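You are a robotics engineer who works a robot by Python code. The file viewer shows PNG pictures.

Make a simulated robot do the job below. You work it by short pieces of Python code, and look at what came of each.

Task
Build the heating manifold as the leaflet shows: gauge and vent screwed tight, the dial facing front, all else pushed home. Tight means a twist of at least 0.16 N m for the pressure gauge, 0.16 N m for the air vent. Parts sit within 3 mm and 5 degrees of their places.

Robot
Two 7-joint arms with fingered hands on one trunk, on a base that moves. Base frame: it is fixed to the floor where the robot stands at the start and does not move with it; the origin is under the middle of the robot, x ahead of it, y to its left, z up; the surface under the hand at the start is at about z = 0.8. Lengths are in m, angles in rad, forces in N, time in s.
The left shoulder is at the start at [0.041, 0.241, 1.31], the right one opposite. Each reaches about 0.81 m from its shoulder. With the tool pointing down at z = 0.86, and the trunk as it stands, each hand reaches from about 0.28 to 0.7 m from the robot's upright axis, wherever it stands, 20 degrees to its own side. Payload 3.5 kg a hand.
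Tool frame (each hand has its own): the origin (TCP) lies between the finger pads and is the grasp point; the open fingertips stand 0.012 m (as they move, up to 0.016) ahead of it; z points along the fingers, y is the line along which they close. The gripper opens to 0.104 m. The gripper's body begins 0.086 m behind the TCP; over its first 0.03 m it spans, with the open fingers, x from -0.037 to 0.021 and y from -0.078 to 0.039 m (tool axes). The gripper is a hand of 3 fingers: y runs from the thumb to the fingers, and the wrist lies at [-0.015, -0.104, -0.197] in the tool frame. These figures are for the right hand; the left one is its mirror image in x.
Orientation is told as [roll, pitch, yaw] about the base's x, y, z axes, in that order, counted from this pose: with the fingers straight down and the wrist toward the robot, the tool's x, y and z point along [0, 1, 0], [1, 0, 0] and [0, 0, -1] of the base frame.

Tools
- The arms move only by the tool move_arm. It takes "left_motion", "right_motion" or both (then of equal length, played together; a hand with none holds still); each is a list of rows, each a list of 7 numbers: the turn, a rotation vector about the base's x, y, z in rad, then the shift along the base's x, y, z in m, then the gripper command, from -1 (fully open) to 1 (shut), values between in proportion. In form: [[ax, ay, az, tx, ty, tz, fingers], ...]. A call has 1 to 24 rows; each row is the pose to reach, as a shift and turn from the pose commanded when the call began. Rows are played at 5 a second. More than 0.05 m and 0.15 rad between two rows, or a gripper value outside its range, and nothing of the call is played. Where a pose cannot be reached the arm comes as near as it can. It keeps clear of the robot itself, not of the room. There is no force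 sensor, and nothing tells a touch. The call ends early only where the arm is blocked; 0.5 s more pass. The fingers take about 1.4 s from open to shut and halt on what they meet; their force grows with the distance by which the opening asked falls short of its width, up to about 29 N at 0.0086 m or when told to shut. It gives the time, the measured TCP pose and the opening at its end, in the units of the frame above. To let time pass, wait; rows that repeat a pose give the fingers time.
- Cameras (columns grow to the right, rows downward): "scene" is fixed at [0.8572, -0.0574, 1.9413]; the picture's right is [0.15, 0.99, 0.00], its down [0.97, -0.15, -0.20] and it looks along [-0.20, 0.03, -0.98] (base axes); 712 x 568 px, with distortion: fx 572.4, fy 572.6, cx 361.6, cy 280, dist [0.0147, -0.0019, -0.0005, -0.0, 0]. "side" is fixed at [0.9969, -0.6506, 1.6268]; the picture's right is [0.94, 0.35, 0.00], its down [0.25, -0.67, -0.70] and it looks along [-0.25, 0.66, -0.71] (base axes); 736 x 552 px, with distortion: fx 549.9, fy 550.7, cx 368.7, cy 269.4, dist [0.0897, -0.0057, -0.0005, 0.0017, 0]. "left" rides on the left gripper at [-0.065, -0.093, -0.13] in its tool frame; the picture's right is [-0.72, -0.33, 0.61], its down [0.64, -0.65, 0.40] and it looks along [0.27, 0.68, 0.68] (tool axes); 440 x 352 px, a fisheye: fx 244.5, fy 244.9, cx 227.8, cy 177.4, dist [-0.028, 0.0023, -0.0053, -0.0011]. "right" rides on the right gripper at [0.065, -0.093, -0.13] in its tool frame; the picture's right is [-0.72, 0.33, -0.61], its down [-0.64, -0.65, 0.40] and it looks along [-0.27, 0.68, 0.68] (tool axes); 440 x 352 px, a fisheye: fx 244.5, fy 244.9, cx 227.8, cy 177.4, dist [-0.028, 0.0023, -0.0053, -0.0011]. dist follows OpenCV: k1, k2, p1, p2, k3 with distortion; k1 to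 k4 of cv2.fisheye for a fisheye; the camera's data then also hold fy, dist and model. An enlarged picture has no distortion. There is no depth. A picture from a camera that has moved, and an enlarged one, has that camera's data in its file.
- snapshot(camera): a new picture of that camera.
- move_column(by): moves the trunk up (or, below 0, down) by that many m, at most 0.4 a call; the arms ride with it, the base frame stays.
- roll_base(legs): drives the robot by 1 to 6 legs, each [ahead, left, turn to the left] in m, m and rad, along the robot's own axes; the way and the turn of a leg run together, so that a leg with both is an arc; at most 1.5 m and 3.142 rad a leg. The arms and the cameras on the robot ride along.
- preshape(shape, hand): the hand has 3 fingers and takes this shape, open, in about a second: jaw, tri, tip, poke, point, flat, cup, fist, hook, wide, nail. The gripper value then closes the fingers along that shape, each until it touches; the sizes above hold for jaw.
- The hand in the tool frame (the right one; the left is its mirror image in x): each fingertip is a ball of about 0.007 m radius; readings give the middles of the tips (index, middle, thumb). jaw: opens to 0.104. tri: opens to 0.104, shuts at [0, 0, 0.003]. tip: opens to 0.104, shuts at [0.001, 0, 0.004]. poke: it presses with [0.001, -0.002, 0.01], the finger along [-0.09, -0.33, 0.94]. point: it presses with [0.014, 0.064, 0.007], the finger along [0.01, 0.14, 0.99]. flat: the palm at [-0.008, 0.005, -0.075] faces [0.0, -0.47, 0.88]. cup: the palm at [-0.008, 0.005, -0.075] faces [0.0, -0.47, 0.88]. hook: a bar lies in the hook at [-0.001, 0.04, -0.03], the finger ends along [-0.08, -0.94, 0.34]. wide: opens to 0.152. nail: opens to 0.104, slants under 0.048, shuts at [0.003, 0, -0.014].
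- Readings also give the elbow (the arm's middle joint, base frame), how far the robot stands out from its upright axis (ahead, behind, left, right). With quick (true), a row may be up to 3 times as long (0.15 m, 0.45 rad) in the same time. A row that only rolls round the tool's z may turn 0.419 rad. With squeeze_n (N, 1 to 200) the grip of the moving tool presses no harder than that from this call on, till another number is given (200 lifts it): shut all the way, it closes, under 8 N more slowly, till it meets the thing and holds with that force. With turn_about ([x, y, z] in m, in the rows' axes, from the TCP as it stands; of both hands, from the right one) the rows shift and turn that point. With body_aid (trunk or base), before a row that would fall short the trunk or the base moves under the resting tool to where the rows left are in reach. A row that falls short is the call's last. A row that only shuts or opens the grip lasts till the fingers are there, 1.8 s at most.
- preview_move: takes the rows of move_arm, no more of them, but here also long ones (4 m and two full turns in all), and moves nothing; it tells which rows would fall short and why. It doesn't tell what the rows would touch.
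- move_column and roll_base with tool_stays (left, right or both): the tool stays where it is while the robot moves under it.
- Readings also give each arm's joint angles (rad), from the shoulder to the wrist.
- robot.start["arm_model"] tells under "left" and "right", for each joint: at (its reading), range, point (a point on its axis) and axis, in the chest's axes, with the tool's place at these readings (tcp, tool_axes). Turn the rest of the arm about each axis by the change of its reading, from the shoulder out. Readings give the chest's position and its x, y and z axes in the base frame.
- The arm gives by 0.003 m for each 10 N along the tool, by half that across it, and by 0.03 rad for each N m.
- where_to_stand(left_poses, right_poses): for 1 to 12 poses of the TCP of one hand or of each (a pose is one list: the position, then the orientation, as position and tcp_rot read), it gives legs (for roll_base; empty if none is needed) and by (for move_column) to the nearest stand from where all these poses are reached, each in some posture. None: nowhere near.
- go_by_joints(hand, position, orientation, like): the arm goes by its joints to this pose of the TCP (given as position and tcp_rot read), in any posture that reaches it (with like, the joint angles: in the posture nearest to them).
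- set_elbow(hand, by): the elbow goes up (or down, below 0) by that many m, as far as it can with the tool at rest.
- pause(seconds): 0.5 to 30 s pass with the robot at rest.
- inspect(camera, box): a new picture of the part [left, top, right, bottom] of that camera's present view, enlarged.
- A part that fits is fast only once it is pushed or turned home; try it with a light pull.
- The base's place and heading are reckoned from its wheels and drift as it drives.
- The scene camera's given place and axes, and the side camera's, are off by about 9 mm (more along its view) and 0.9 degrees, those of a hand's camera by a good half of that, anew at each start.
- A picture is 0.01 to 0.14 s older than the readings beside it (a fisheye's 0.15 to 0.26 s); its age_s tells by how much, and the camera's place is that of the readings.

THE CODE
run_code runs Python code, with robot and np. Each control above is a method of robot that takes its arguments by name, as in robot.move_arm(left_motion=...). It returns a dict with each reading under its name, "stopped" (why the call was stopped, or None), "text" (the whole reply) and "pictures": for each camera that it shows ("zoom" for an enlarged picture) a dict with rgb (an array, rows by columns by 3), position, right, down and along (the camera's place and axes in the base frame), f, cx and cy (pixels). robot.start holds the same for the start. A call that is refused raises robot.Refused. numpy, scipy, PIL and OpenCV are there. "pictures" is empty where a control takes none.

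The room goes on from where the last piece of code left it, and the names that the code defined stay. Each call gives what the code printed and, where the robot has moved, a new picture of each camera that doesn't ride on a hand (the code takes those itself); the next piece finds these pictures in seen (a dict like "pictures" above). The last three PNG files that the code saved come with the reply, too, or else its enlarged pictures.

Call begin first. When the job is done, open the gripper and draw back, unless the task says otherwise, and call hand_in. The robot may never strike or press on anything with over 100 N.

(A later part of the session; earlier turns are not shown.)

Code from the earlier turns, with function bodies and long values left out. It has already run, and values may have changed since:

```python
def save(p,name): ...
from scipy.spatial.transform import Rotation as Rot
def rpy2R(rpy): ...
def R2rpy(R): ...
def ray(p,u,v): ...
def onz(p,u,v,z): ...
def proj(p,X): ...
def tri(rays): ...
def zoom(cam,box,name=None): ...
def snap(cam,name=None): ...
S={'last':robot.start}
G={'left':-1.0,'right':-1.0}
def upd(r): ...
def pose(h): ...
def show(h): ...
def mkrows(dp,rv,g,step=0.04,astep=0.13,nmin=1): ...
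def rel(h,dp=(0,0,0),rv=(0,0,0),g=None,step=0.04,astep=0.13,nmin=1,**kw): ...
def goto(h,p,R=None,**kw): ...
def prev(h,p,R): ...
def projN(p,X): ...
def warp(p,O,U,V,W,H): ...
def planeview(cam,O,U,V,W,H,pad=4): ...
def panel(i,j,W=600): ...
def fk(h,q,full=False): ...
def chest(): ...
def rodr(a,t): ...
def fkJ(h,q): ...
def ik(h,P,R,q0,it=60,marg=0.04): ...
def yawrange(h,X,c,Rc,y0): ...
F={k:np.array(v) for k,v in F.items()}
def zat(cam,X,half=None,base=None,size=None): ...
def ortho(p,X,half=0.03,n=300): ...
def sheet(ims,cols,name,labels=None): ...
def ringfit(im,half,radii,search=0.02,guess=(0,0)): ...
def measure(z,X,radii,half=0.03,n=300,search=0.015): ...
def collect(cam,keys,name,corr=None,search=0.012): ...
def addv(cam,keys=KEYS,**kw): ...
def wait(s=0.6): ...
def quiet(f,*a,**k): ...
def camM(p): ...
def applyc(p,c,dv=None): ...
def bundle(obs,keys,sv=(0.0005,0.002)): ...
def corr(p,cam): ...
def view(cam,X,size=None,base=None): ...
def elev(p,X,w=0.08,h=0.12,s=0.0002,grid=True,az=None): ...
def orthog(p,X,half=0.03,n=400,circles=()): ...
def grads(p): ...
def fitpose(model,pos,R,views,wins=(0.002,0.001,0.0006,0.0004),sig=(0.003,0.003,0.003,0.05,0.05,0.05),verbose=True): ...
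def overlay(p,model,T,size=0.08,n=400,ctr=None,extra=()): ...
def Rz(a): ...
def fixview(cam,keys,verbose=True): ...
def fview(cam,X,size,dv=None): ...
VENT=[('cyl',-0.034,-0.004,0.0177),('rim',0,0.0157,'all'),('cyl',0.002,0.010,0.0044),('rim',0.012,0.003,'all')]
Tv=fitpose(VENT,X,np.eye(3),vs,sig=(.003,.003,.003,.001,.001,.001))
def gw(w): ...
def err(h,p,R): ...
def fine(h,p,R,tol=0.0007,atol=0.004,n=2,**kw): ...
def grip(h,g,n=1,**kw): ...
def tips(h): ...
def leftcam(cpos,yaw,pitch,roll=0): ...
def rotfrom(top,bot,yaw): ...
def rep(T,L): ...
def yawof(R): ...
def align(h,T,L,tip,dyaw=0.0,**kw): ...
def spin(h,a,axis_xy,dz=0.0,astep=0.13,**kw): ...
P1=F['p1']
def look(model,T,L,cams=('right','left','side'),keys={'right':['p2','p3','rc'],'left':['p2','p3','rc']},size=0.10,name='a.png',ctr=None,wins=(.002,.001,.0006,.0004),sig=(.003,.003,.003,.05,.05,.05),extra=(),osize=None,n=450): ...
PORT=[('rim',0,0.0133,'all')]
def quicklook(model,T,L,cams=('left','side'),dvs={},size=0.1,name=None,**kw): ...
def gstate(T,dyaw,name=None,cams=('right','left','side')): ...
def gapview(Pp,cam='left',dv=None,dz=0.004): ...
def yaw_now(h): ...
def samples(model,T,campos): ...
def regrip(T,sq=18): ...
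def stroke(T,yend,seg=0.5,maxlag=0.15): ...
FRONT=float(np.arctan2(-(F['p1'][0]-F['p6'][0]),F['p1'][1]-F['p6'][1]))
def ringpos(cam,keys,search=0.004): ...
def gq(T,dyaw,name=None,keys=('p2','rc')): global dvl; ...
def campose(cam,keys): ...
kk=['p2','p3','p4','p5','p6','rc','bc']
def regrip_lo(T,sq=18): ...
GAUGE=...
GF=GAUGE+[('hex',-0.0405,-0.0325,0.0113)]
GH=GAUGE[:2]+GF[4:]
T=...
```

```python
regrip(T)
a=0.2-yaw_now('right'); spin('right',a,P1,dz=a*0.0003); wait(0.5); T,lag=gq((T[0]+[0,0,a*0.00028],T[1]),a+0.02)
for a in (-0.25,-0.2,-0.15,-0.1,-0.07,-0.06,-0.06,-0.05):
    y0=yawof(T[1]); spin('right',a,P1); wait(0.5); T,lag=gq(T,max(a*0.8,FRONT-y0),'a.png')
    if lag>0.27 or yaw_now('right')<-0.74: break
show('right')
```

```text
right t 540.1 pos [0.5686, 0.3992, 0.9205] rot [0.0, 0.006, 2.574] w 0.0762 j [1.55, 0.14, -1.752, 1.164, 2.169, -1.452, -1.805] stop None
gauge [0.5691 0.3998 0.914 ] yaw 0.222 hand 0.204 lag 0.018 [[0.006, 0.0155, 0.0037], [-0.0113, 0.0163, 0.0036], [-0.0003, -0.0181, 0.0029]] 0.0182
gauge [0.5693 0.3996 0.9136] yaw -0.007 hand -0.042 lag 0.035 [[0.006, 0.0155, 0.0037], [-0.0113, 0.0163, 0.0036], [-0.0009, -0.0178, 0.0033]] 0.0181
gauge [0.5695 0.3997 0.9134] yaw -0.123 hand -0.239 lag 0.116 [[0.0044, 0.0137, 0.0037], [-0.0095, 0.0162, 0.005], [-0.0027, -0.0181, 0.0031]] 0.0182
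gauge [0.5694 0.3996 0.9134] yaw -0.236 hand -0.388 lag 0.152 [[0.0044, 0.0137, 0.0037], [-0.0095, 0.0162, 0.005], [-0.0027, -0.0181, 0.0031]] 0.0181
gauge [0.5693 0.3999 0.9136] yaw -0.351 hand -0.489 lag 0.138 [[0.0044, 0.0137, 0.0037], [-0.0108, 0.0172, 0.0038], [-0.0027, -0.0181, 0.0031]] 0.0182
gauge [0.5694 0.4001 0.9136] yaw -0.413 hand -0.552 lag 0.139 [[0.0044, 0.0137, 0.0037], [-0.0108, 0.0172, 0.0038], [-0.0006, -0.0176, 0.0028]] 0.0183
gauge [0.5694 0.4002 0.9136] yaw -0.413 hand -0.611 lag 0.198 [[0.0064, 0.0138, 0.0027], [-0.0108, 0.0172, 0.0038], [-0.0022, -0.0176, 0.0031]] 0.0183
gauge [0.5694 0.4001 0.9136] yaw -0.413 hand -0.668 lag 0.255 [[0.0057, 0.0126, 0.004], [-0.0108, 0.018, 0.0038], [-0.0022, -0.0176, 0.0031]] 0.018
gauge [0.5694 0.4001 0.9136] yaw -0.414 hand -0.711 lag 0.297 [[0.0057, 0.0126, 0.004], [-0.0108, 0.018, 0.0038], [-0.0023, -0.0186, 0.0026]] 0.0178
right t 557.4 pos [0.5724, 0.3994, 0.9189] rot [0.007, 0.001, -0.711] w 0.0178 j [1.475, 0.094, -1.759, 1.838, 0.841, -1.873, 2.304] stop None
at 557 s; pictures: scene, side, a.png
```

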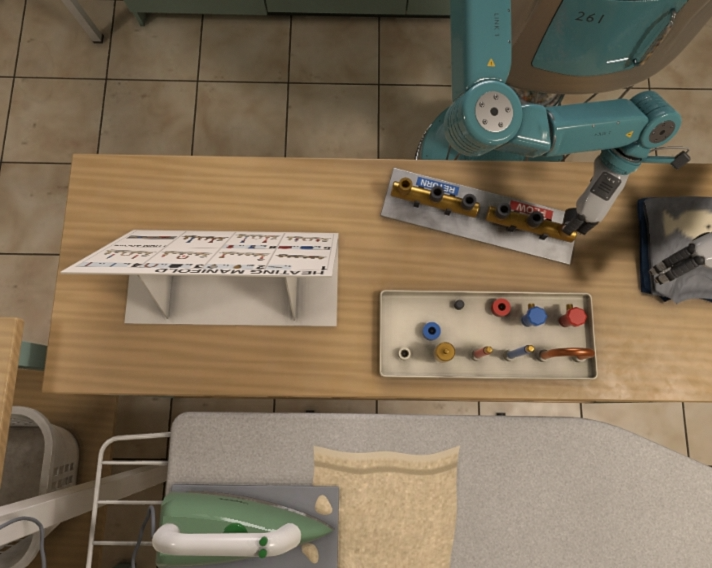

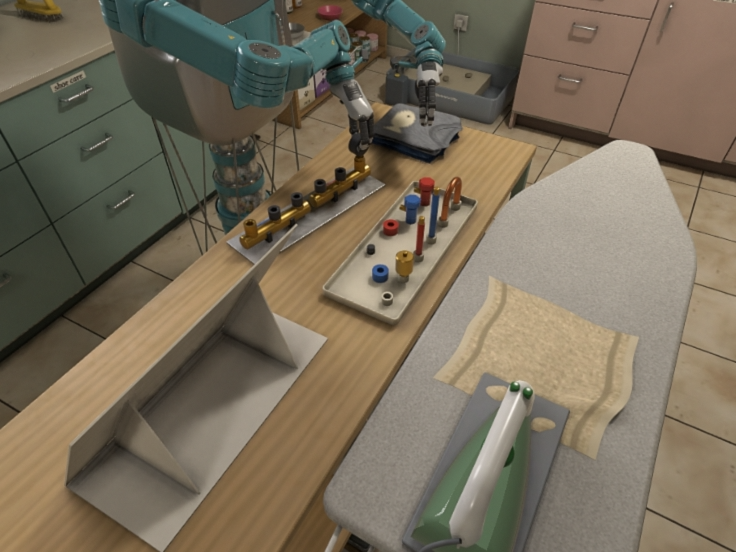

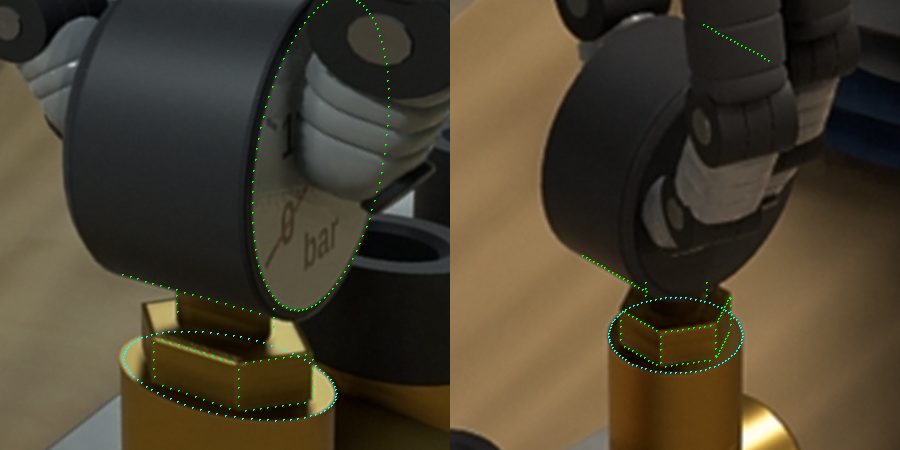

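```python
wait(1.0)
pa,Ma=campose('right',kk); show('right')
grip('right',gw(0.045)); wait(); show('right')
pb,Mb=campose('right',kk)
print('spring back',(pb-pa)*1000,Rot.from_matrix(Mb@Ma.T).as_rotvec())
grip('right',gw(0.07))
rel('right',[0,0,0.06],step=0.02); spin('right',0.7,P1); wait()
T,lag=gq(T,0,'a.png'); Tgauge=T
r=upd(robot.set_elbow(hand='right',by=-0.08)); show('right'); print(r['right_elbow'])
```

```text
['p3', 'p4', 'p5', 'p6', 'rc']
right t 558.4 pos [0.5724, 0.3994, 0.9189] rot [0.007, 0.001, -0.711] w 0.0178 j [1.475, 0.094, -1.759, 1.838, 0.841, -1.873, 2.304] stop None
right t 560.3 pos [0.5717, 0.4002, 0.9183] rot [0.005, 0.0, -0.73] w 0.0442 j [1.471, 0.091, -1.758, 1.831, 0.846, -1.88, 2.313] stop None
['p3', 'p4', 'p5', 'rc']
spring back [ 1.8455 -0.3339 -0.2213] [-0.0012  0.0006 -0.0157]
gauge [0.5694 0.4    0.9135] yaw -0.411 hand -0.034 lag -0.377 [[0.0058, 0.0416, 0.0038], [-0.0106, 0.042, 0.0037], [0.0, -0.0432, 0.003]] 0.0702
right t 565.5 pos [0.5713, 0.401, 0.9793] rot [0.0, 0.002, -0.034] w 0.0702 j [1.511, 0.339, -1.6, 2.11, 0.749, -1.625, 1.63] stop None
[0.4549, 0.1081, 1.1813]
at 566 s; pictures: scene, side, a.png
```

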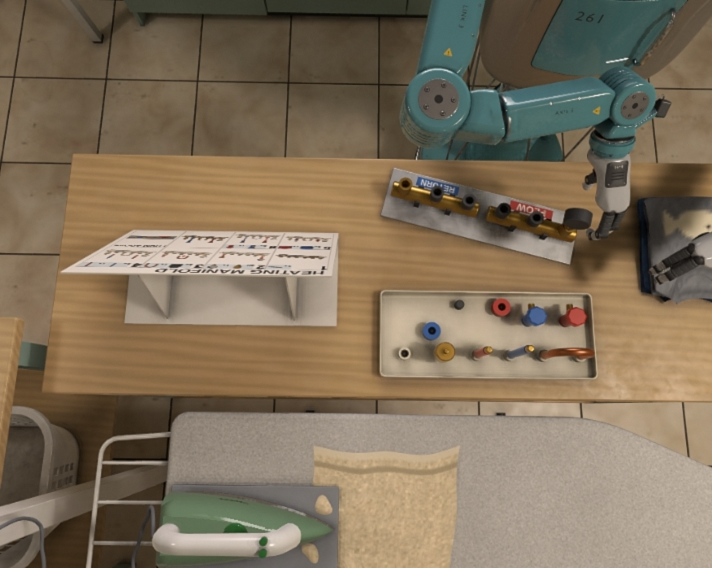

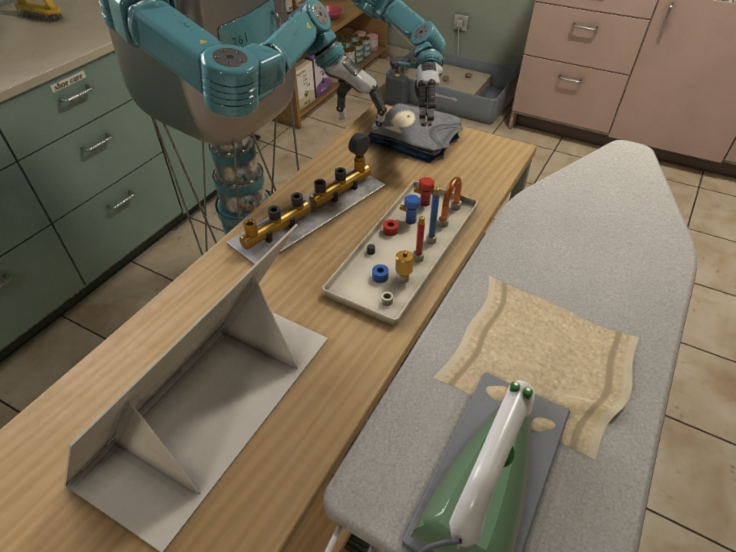

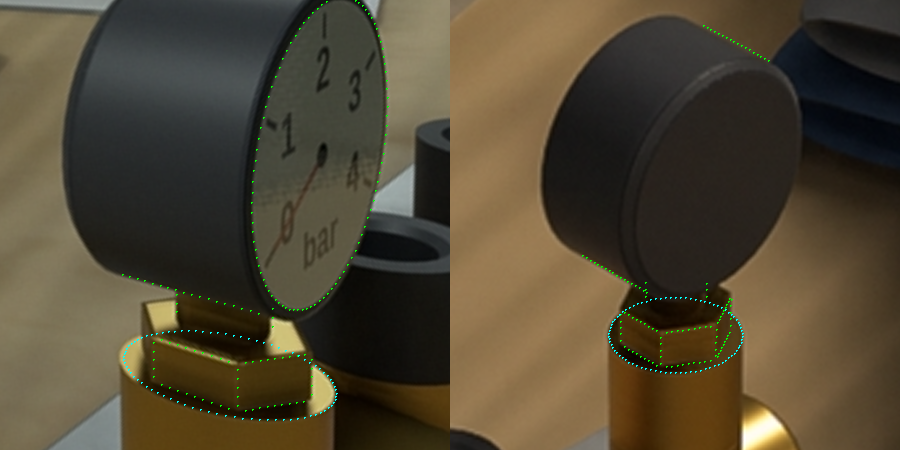

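```python
goto('right',[0.62,0.22,0.99],[0,0,-0.159]); 
for sh in ['tri','tip','nail','jaw']:
    r=upd(robot.preshape(shape=sh,hand='right')); G['right']=-1; print(sh); tips('right')
    for w in (0.05,0.035,0.015):
        grip('right',gw(w),squeeze_n=18); tips('right')
    grip('right',-1)
show('right'); print(S['last']['right_elbow'])
```

```text
tri
tips [[0.0095, 0.0584, 0.0028], [-0.0092, 0.0584, 0.0038], [0.0004, -0.0602, 0.0023]] w 0.0957
tips [[0.0082, 0.0322, 0.0045], [-0.0088, 0.0317, 0.0044], [-0.0006, -0.0328, 0.0027]] w 0.0488
tips [[0.0097, 0.0238, 0.0038], [-0.0078, 0.0242, 0.0036], [-0.0004, -0.025, 0.0025]] w 0.0354
tips [[0.0089, 0.0115, 0.0028], [-0.0089, 0.0127, 0.0024], [0.0005, -0.0121, 0.0019]] w 0.0154
tip
tips [[-0.0003, 0.0582, 0.0027], [-0.0088, -0.0028, -0.0448], [0.0002, -0.0588, 0.0008]] w 0.0955
tips [[0.0001, 0.0321, 0.0042], [-0.0092, -0.004, -0.0474], [0.0009, -0.033, 0.003]] w 0.0491
tips [[0.0005, 0.0246, 0.0033], [-0.0089, -0.0039, -0.0466], [0.0002, -0.0254, 0.0035]] w 0.0345
tips [[-0.0007, 0.0134, 0.004], [-0.0089, -0.0039, -0.0466], [0.0, -0.0154, 0.0026]] w 0.0156
nail
tips [[0.0004, 0.0576, 0.0011], [-0.0089, -0.0039, -0.0466], [-0.0001, -0.06, 0.0004]] w 0.0931
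tips [[0.0016, 0.0298, -0.0121], [-0.0088, -0.0044, -0.0484], [-0.0009, -0.0324, -0.0121]] w 0.0521
tips [[0.0021, 0.0245, -0.0143], [-0.0088, -0.0045, -0.0467], [0.0018, -0.0252, -0.0159]] w 0.0353
tips [[0.0033, 0.0146, -0.0144], [-0.0088, -0.0045, -0.0467], [0.0032, -0.0158, -0.0149]] w 0.0149
jaw
tips [[0.0063, 0.059, 0.0031], [-0.0108, 0.0516, 0.0046], [0.0008, -0.059, 0.0017]] w 0.098
tips [[0.0061, 0.0318, 0.0038], [-0.0111, 0.0326, 0.0046], [-0.0001, -0.0326, 0.0032]] w 0.0495
tips [[0.0062, 0.0244, 0.0045], [-0.0112, 0.0242, 0.0033], [0.0002, -0.0234, 0.0031]] w 0.0359
tips [[0.0052, 0.0138, 0.0042], [-0.0104, 0.0143, 0.0039], [0.0005, -0.0139, 0.0027]] w 0.0137
right t 608.0 pos [0.6215, 0.2196, 0.9908] rot [0.0, 0.001, -0.159] w 0.096 j [1.532, 0.846, -1.538, 2.093, 0.827, -1.365, 1.321] stop None
[0.3627, -0.0108, 1.2002]
at 608 s; pictures: scene, side
```

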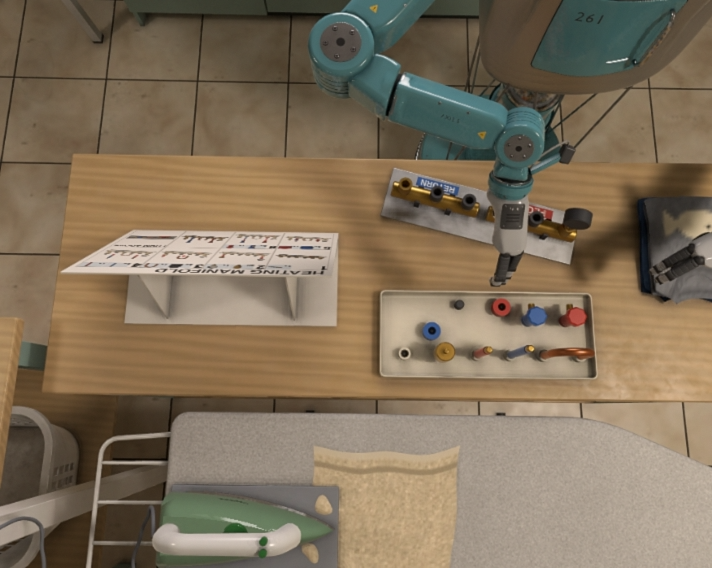

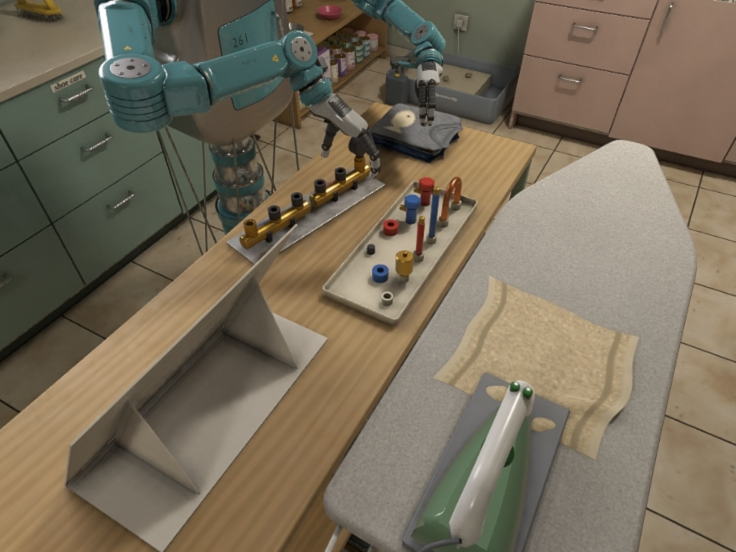

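```python
Pl,Rl=leftcam([0.50,0.63,0.98],-1.33,-0.6); print(Pl,prev('left',Pl,Rl).split('\n')[0])
goto('left',Pl,Rl,step=0.02); show('left')
upd(robot.preshape(shape='tri',hand='right')); G['right']=-1
r=upd(robot.set_elbow(hand='right',by=-0.08))
TY=-0.159
goto('right',[*F['vent'][:2],0.97],[0,0,TY],g=gw(0.06))
fine('right',[*F['vent'][:2],0.92],[0,0,TY],tol=0.0012,atol=0.008,n=1)
fine('right',[*F['vent'][:2],0.861],[0,0,TY],tol=0.001,atol=0.008,n=1,step=0.015)
X=F['vent']+[0,0,-0.02]
dvr=fixview('right',['rc','bc'])
sheet([overlay(v,VENT,Tv,size=0.11,n=450,ctr=X) for v in [fview('right',X,0.12,dvr),fview('side',X,0.12)]],2,'a.png')
snap('left','b.png');
```

```text
[0.5989 0.4997 0.9252] every row is in reach
left t 611.4 pos [0.5987, 0.5, 0.9254] rot [0.004, -0.6, -1.33] w 0.0047 j [0.56, 0.929, -0.869, 1.958, 1.798, -0.447, -0.944] stop None
right t 617.2 pos [0.7769, 0.1187, 0.9213] rot [0.002, 0.005, -0.161] w 0.0609 j [1.213, 0.55, -1.08, 1.145, 0.789, -1.049, 0.574] stop None
right t 620.1 pos [0.7775, 0.1183, 0.8612] rot [0.002, -0.001, -0.157] w 0.0609 j [1.127, 0.499, -1.087, 1.028, 0.737, -0.908, 0.562] stop None
right fix ['rc', 'bc'] [-0.3617 -0.7714 -0.2102 -1.0436  0.334   1.4143] res 0.025240538887756993
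at 620 s; pictures: scene, side, a.png, b.png
```

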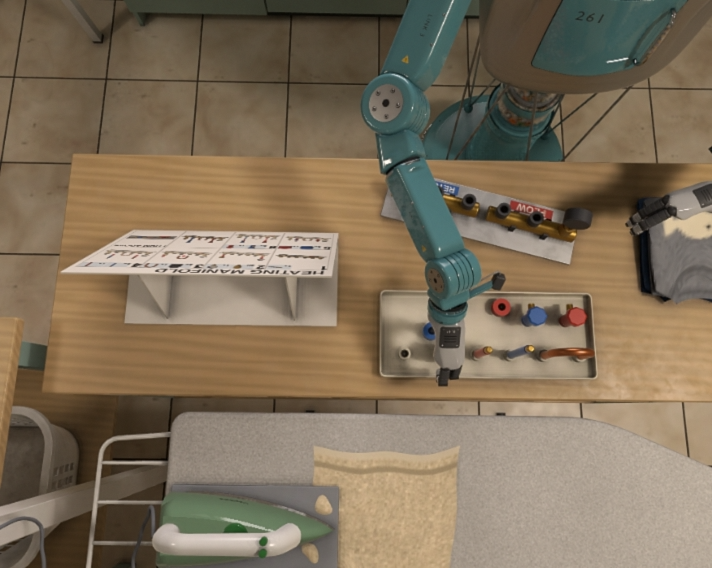

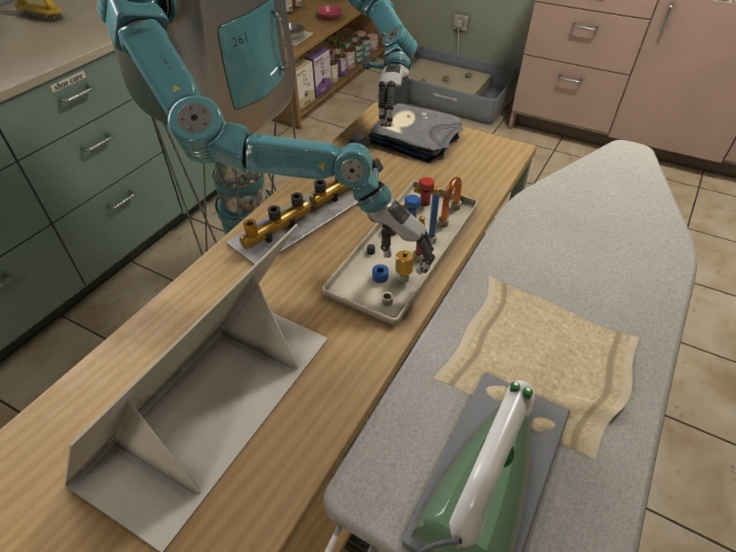

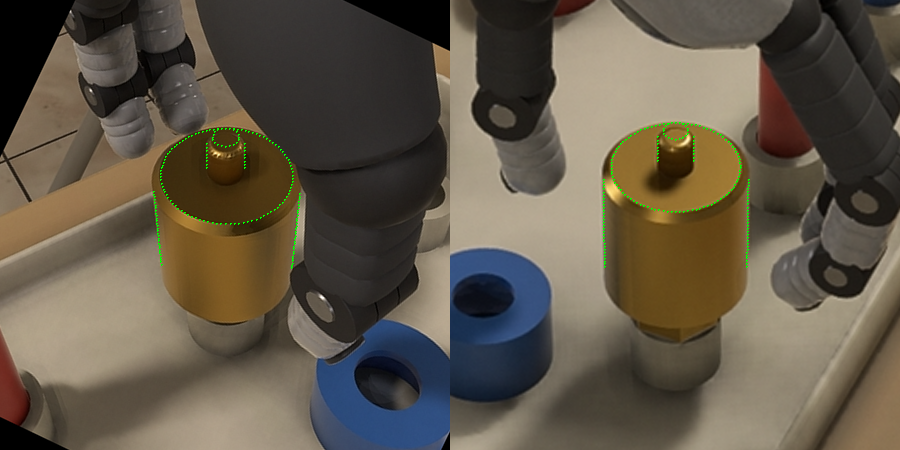

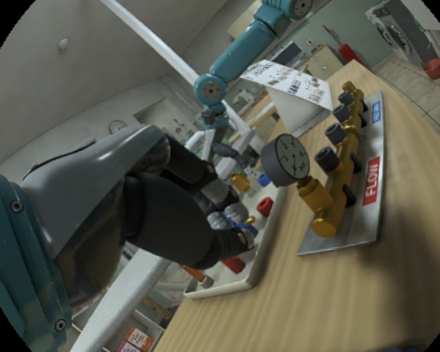

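```python
grip('right',gw(0.043)); grip('right',1.0,2,squeeze_n=6); tips('right'); grip('right',1.0,2,squeeze_n=16); tips('right')
rel('right',[0,0,0.04],step=0.008); wait(); show('right'); tips('right')
X=F['vent']+[0,0,0.01]
sheet([overlay(v,VENT,(Tv[0]+[0,0,0.04],Tv[1]),size=0.11,n=450,ctr=X) for v in [fview('right',X,0.12),fview('side',X,0.12)]],2,'a.png')
rel('right',[0,0,0.07])
P6=F['p6']
print(prev('right',[*P6[:2],0.95],[0,0,FRONT]).split('\n')[0])
goto('right',[0.55,0.11,0.97],[0,0,-0.3],step=0.03); goto('right',[*P6[:2],0.945],[0,0,FRONT],step=0.03); wait(); show('right'); tips('right'); print(S['last']['right_elbow'])
X=np.r_[P6[:2],0.92]
sheet([elev(v,X,w=0.07,h=0.11) for v in [fview('right',X,0.12),fview('side',X,0.12),fview('left',X,0.12)]],3,'b.png')
```

```text
tips [[0.0083, 0.0216, 0.005], [-0.0084, 0.0206, 0.0035], [-0.0005, -0.024, 0.0034]] w 0.029
tips [[0.0096, 0.0205, 0.0047], [-0.0093, 0.0203, 0.0039], [-0.0002, -0.0225, 0.0025]] w 0.0287
right t 625.6 pos [0.7753, 0.1178, 0.9015] rot [0.002, -0.001, -0.157] w 0.0284 j [1.169, 0.538, -1.063, 1.124, 0.754, -1.011, 0.572] stop None
tips [[0.0093, 0.0217, 0.0043], [-0.0093, 0.0203, 0.0039], [-0.0002, -0.0225, 0.0025]] w 0.0284
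right hand would fall short: row 1 (row 1: joint 4 at its end (1 is at the shoulder); short by 0.037 m and 0.035 rad; the last pose is in reach with the trunk moved by 0.05 m; with body_aid the robot looks for a place from which the rows are in reach)
right t 630.3 pos [0.4773, 0.0994, 0.9541] rot [-0.003, 0.005, -0.371] w 0.0283 j [0.777, 1.445, -0.995, 2.51, 0.618, -1.307, 1.386] stop None
tips [[0.0093, 0.0217, 0.0043], [-0.0093, 0.0203, 0.0039], [0.0004, -0.0224, 0.0023]] w 0.0283
[0.1856, -0.0751, 1.1903]
at 630 s; pictures: scene, side, a.png, b.png
```

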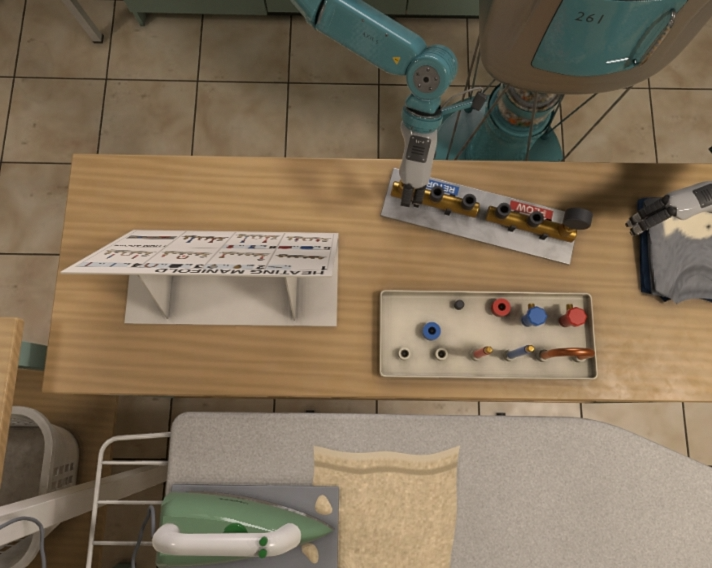

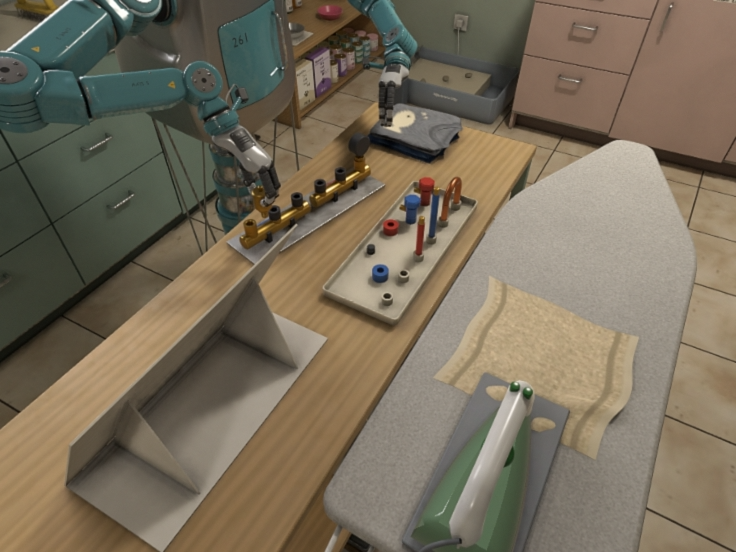

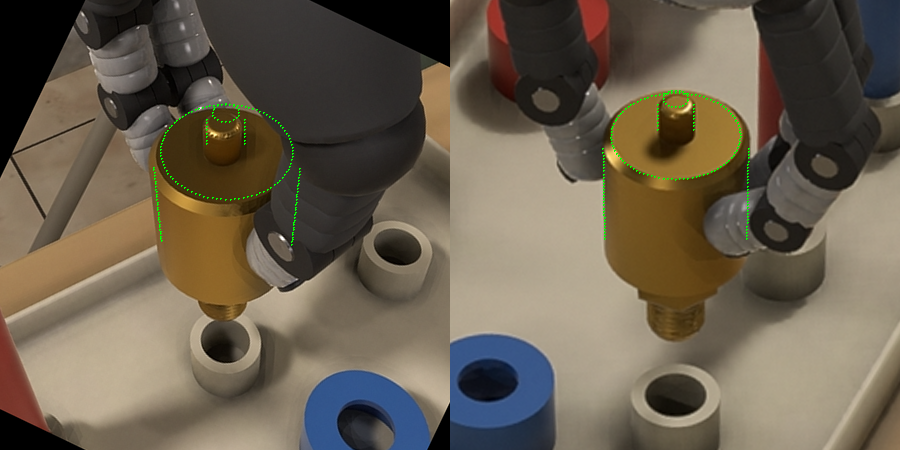

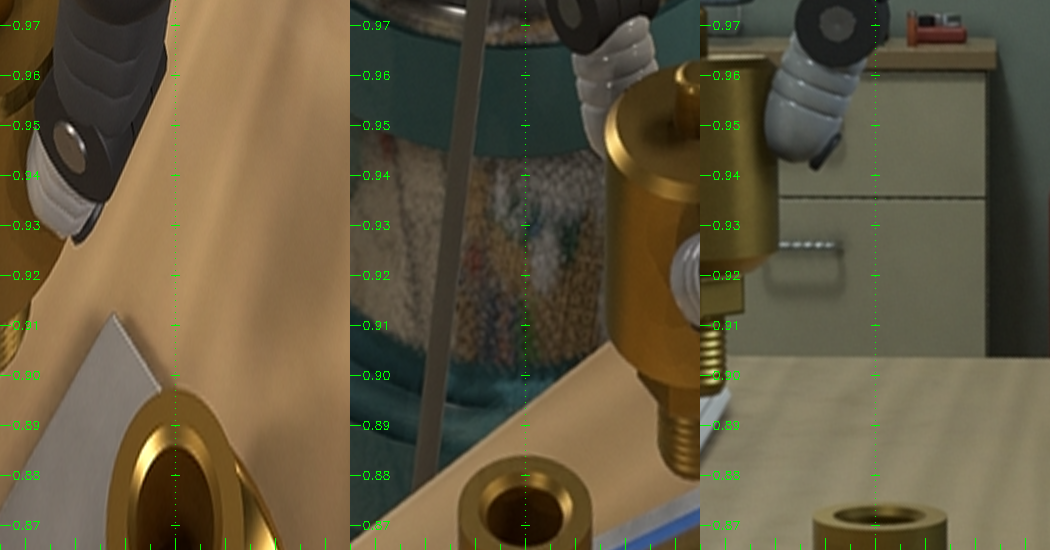

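```python
def rel(h,dp=(0,0,0),rv=(0,0,0),g=None,step=0.04,astep=0.13,nmin=1,**kw):
    if g is None: g=G[h]
    G[h]=g
    dp=np.array(dp,float); rv=np.array(rv,float)
    n=int(max(nmin,np.ceil(np.linalg.norm(dp)/step),np.ceil(np.linalg.norm(rv)/astep)))
    k=int(np.ceil(n/24))
    for i in range(k):
        rows=mkrows(dp/k,rv/k,g,step,astep,int(np.ceil(nmin/k)))
        r=upd(robot.move_arm(**{h+'_motion':rows},**kw))
        if r['stopped'] or 'out of reach' in r['text']:
            raise RuntimeError(str(r['stopped'])+' | '+' '.join(l for l in r['text'].split('\n') if 'reach' in l or 'block' in l))
    return r
r=upd(robot.move_column(by=0.10,tool_stays='both')); print(r['stopped'],r['chest position']); show('right'); show('left')
print(prev('right',[*P6[:2],0.945],[0,0,FRONT]).split('\n')[0])
goto('right',[*P6[:2],0.945],[0,0,FRONT],step=0.02); wait(); show('right'); tips('right'); print(S['last']['right_elbow'])
for a in (-0.8,2.8):
    n=int(abs(a)/0.12)
    print(robot.preview_move(right_motion=[[0,0,a*(i+1)/n,0,0,-0.03,1] for i in range(n)])['text'].split('\n')[0])
X=np.r_[P6[:2],0.92]
dvr=fixview('right',['p4','p5','p6']); dvl=fixview('left',['p2','p3','p5','p6'])
vs=[fview('right',X,0.12,dvr),fview('side',X,0.12),fview('left',X,0.12,dvl)]
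sheet([elev(v,X,w=0.07,h=0.11) for v in vs],3,'b.png')
```

```text
None [0.1749, 0.4697, 1.3284]
right t 632.4 pos [0.4771, 0.1002, 0.9535] rot [0.0, 0.006, -0.371] w 0.0283 j [0.63, 1.278, -1.19, 2.258, 0.326, -1.152, 1.452] stop None
left t 632.4 pos [0.5988, 0.4993, 0.9231] rot [0.002, -0.6, -1.33] w 0.0047 j [0.384, 0.698, -0.798, 1.58, 2.018, -0.565, -1.435] stop None
every row is in reach
right t 633.8 pos [0.44, 0.0965, 0.9458] rot [0.0, -0.002, -0.402] w 0.0283 j [0.532, 1.36, -1.215, 2.342, 0.201, -1.143, 1.581] stop None
tips [[0.0089, 0.0217, 0.004], [-0.0097, 0.0197, 0.0036], [0.0005, -0.0225, 0.0028]] w 0.0283
[0.1604, -0.0652, 1.2534]
every row is in reach
every row is in reach
right fix ['p4', 'p5', 'p6'] [ 0.3152 -0.0954 -0.7207  0.1285 -0.0349 -0.1901] res 0.02093406652501016
left fix ['p2', 'p3', 'p5'] [-0.4726  0.0713 -0.5057  0.4499  0.6179 -0.1268] res 0.027719119216795207
at 634 s; pictures: scene, side, b.png
```

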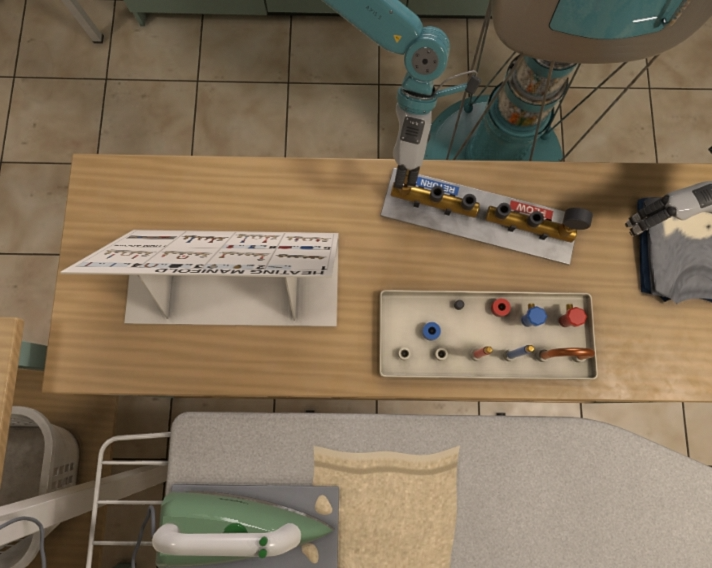

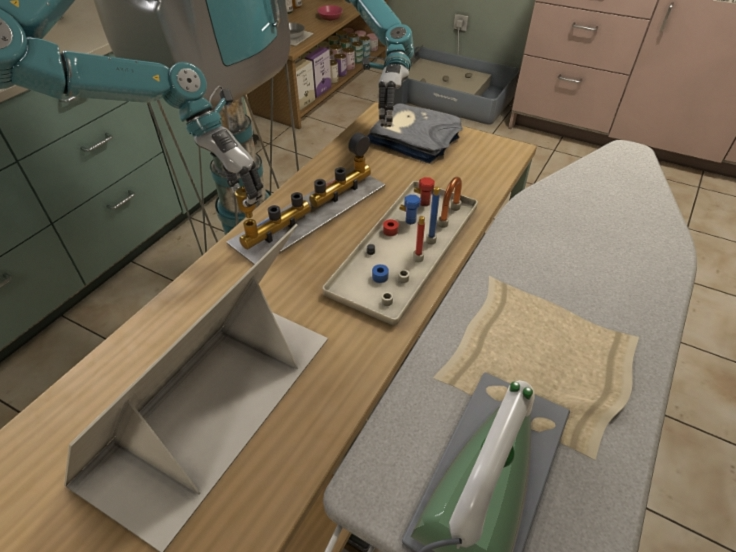

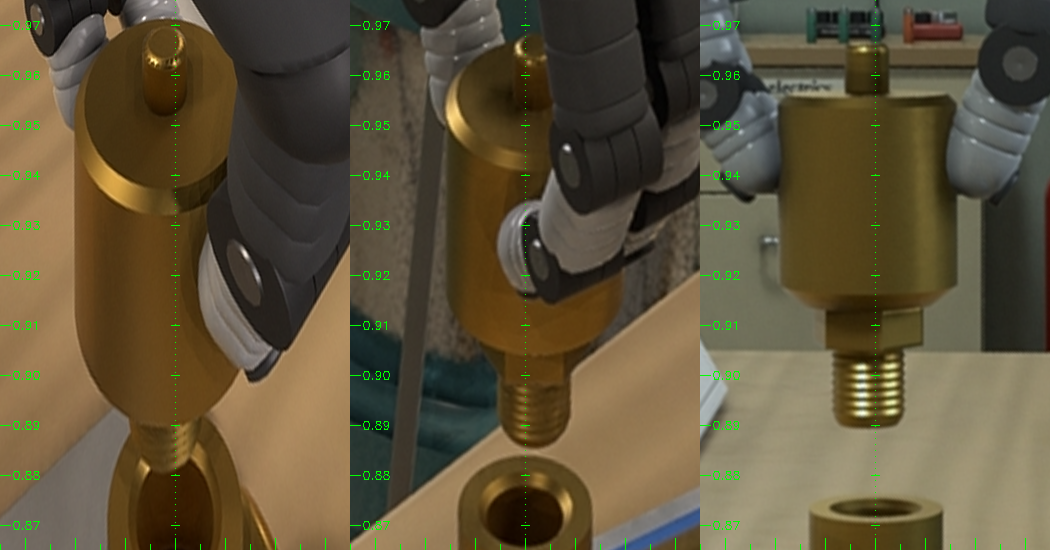

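```python
VB=[('cyl',-0.037,-0.020,0.0177),('rim',0,0.0157,'all'),('cyl',0.002,0.008,0.0044),('hex',-0.0505,-0.0425,0.0112,'bv')]
VF=VB+[('cyl',-0.063,-0.056,0.0072),('rim',-0.0657,0.0057,'near')]
LV=-0.0657
KV={'right':['p4','p5','p6'],'left':['p2','p3','p5']}
T=look(VF,(np.array([0.4412,0.0968,0.956]),Rz(FRONT-0.08)),LV,keys=KV,name=None,sig=(.003,.003,.003,.05,.05,.15))
T=align('right',T,LV,P6+[0,0,0.003],FRONT-yawof(T[1]),step=0.004); wait()
T=look(VF,T,LV,keys=KV,extra=[(PORT,(P6,np.eye(3)))],sig=(.003,.003,.003,.05,.05,.15)); print(P6)
```

```text
right fix ['p4', 'p5', 'p6'] [ 0.3152 -0.0956 -0.7161  0.1082 -0.0291 -0.1671] res 0.019665650631445545
left fix ['p2', 'p3'] [-0.3913  0.0683 -0.4292  0.7224  0.3746 -0.4895] res 0.0162523220401046
inliers ['103/225', '95/225', '89/225'] dx [0.0001 0.001  0.0002 0.003  0.0078 0.0591]
org [0.4413 0.0978 0.9562] tip [0.4408 0.098  0.8905] axis [ 0.0079 -0.0028  1.    ] yaw -0.425
right fix ['p4', 'p5'] [-0.4145 -1.0911 -0.4603 -1.1205  0.719  -1.0341] res 0.020361452356401404
left fix ['p2', 'p3', 'p5'] [-0.2983  0.214  -0.5307  0.423   0.5816 -0.5112] res 0.028642855889719536
inliers ['100/225', '118/225', '97/225'] dx [-0.0007  0.0004  0.0001 -0.0066 -0.0015 -0.0066]
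org [0.4388 0.097  0.9421] tip [0.4389 0.0966 0.8764] axis [-0.0014  0.0066  1.    ] yaw -0.4106
[0.4395 0.0966 0.8732]
at 635 s; pictures: scene, side, a.png
```

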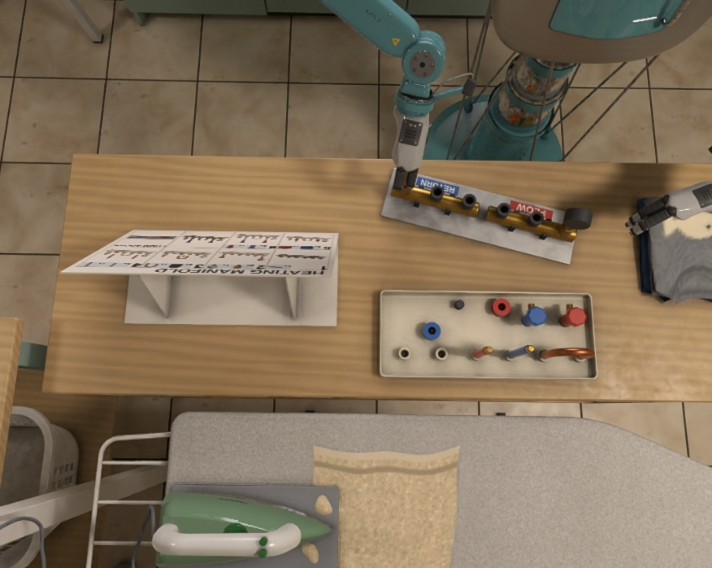

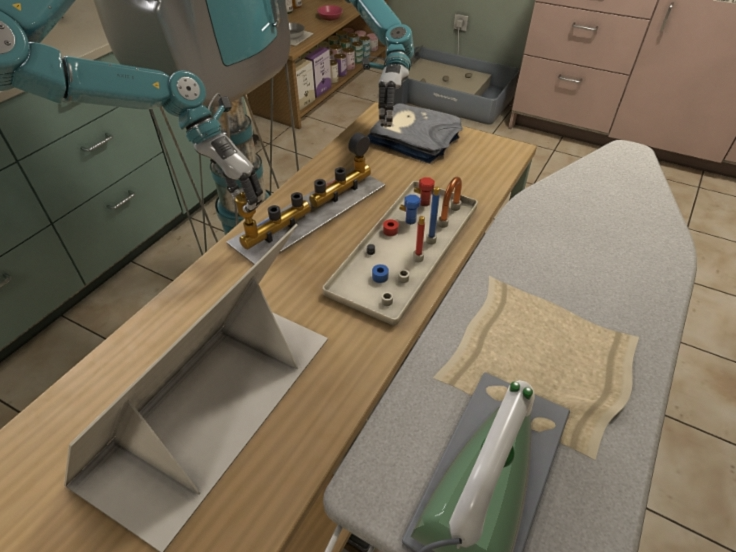

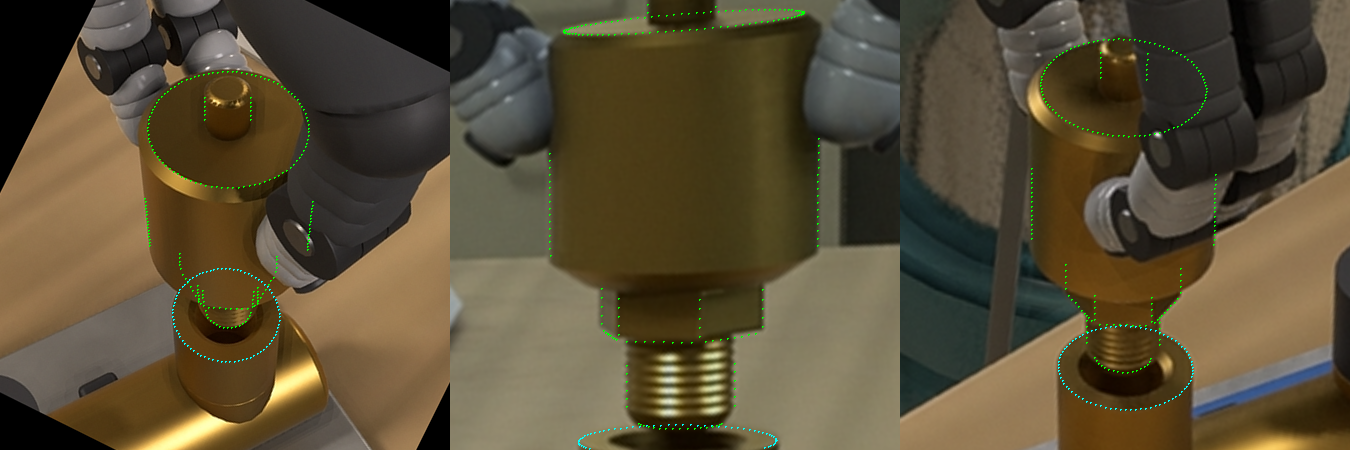

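```python
def vq(T,dyaw,name=None,cams=('left','side')):
    ctr=np.r_[P6[:2],T[0][2]-0.03]; vs=[]
    for c in cams:
        dv=quiet(fixview,c,KV[c][:2]) if c in KV else None
        vs.append(fview(c,ctr,0.09,dv))
    T=fitpose(VB,np.r_[P6[:2],T[0][2]],Rz(yawof(T[1])+dyaw),vs,wins=(.002,.001,.0006,.0004),sig=(.0007,.0007,.003,.004,.004,.15),verbose=False)
    print('vent',T[0],'yaw %.3f hand %.3f'%(yawof(T[1]),yaw_now('right')),S['last']['right_fingertips'],S['last']['right_grip_width'])
    if name: sheet([overlay(p,VB,T,size=0.085,n=450,ctr=ctr,extra=[(PORT,(P6,np.eye(3)))]) for p in vs],len(vs),name)
    return T
T=align('right',T,LV,P6+[0,0,0.001],FRONT-yawof(T[1]),step=0.003)
rel('right',[0,0,-0.008],step=0.002); wait(); show('right'); T=vq((T[0]+[0,0,-0.008],T[1]),0)
dz=(0.8629-LV)-T[0][2]-0.002; print(dz)
rel('right',[0,0,dz],step=0.0015); wait(); show('right'); T=vq((T[0]+[0,0,dz+0.002],T[1]),0,'a.png'); VY0=yawof(T[1])
spin('right',-0.6,P6,astep=0.08); wait(); show('right'); T=vq(T,-0.6,'b.png')
```

```text
right t 637.7 pos [0.4388, 0.0952, 0.921] rot [0.009, -0.01, -0.374] w 0.0283 j [0.485, 1.337, -1.237, 2.276, 0.117, -1.065, 1.604] stop None
vent [0.4395 0.0962 0.9319] yaw -0.392 hand -0.374 [[0.0089, 0.0217, 0.004], [-0.0097, 0.0197, 0.0036], [0.0, -0.0215, 0.0033]] 0.0283
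-0.005348176301748218
right t 639.5 pos [0.4385, 0.0951, 0.9159] rot [0.007, -0.01, -0.376] w 0.0287 j [0.478, 1.328, -1.239, 2.264, 0.106, -1.061, 1.609] stop None
vent [0.4393 0.0967 0.9287] yaw -0.388 hand -0.376 [[0.0089, 0.0217, 0.004], [-0.0093, 0.0189, 0.0029], [-0.0002, -0.0231, 0.0029]] 0.0287
right t 642.1 pos [0.4366, 0.0963, 0.9171] rot [0.01, -0.006, -0.98] w 0.0288 j [0.473, 1.091, -1.159, 2.239, 0.188, -1.627, 1.986] stop None
vent [0.4392 0.097  0.9287] yaw -1.012 hand -0.980 [[0.0089, 0.0217, 0.004], [-0.0092, 0.0203, 0.0032], [-0.0002, -0.0218, 0.003]] 0.0288
at 642 s; pictures: scene, side, a.png, b.png
```

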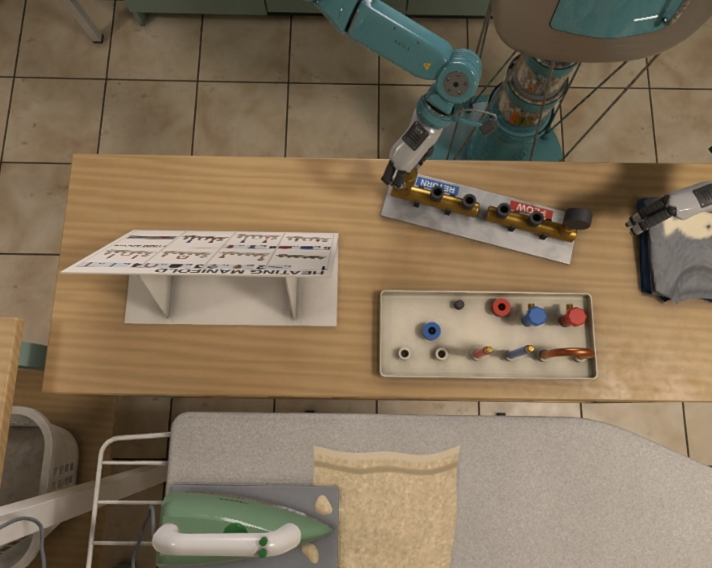

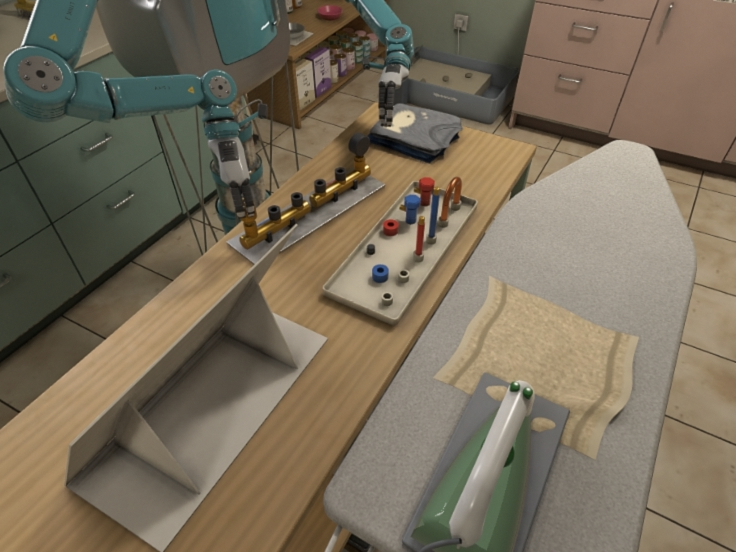

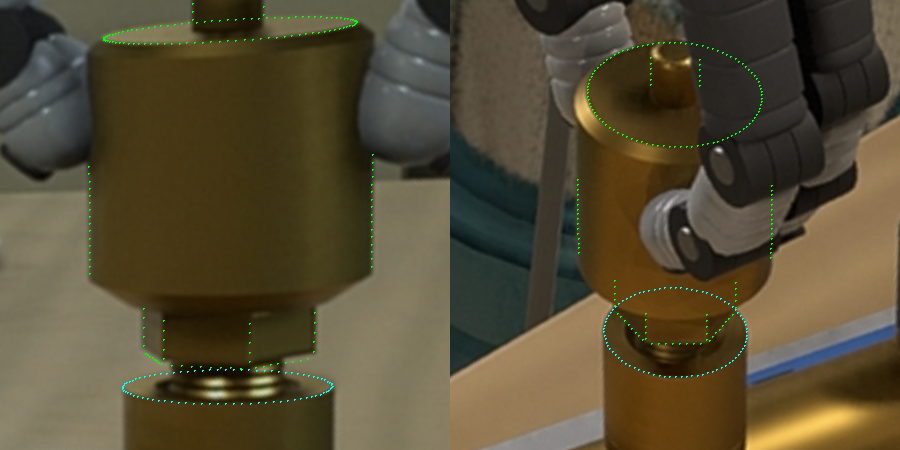

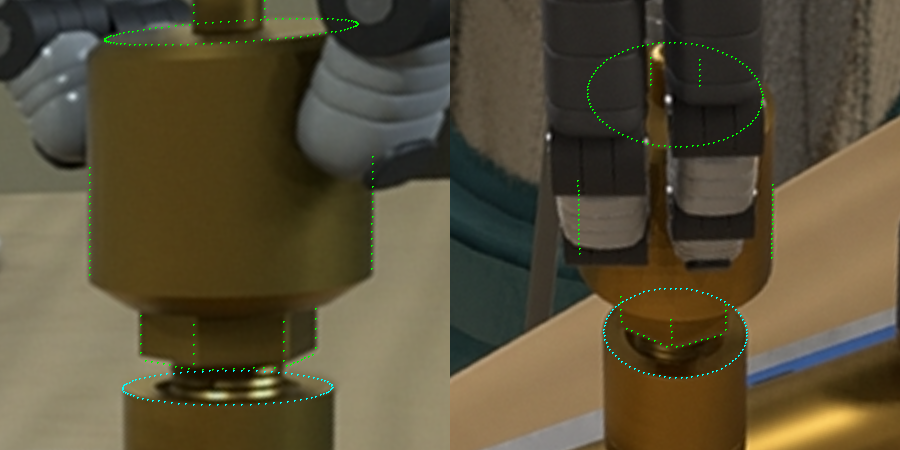

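```python
def vregrip(T,y1,sq=16):
    grip('right',gw(0.04)); grip('right',gw(0.06))
    spin('right',y1-yaw_now('right'),P6)
    fine('right',[*P6[:2],T[0][2]-0.012],[0,0,y1],tol=0.0012,atol=0.008,n=1)
    grip('right',gw(0.043)); grip('right',1.0,2,squeeze_n=6); grip('right',1.0,1,squeeze_n=sq)
rel('right',[0,0,0.002])
VT=VY0-yawof(T[1])
for k in range(2):
    vregrip(T,2.2); print(S['last']['right_elbow'])
    y0=yawof(T[1]); a=-np.pi; spin('right',a,P6,dz=a*0.0003); wait(0.5); T=vq((T[0]+[0,0,a*0.00028],T[1]),a,'a.png')
    d=(y0-yawof(T[1]))%(2*np.pi); VT+=d; print('turned',d,'total turns',VT/2/np.pi)
```

```text
right t 652.6 pos [0.4395, 0.0965, 0.9167] rot [-0.003, -0.002, 2.202] w 0.0587 j [1.031, 1.038, -1.457, 1.489, 1.92, -1.408, -2.051] stop None
[0.2669, -0.0349, 1.2326]
vent [0.4393 0.097  0.9278] yaw 2.138 hand -0.939 [[0.0093, 0.0195, 0.0048], [-0.0096, 0.0205, 0.004], [0.0001, -0.0227, 0.003]] 0.0285
turned 3.1325338128485454 total turns 0.5979195673126383
right t 672.6 pos [0.4383, 0.0959, 0.9159] rot [0.007, 0.0, 2.202] w 0.0598 j [1.052, 1.035, -1.497, 1.484, 1.93, -1.393, -2.054] stop None
[0.2693, -0.0358, 1.237]
vent [0.4392 0.0966 0.9265] yaw -0.930 hand -0.934 [[0.0088, 0.019, 0.0039], [-0.009, 0.0209, 0.0031], [0.0001, -0.0231, 0.0025]] 0.0271
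turned 3.067987340111066 total turns 1.0862049178346704
at 682 s; pictures: scene, side, a.png
```

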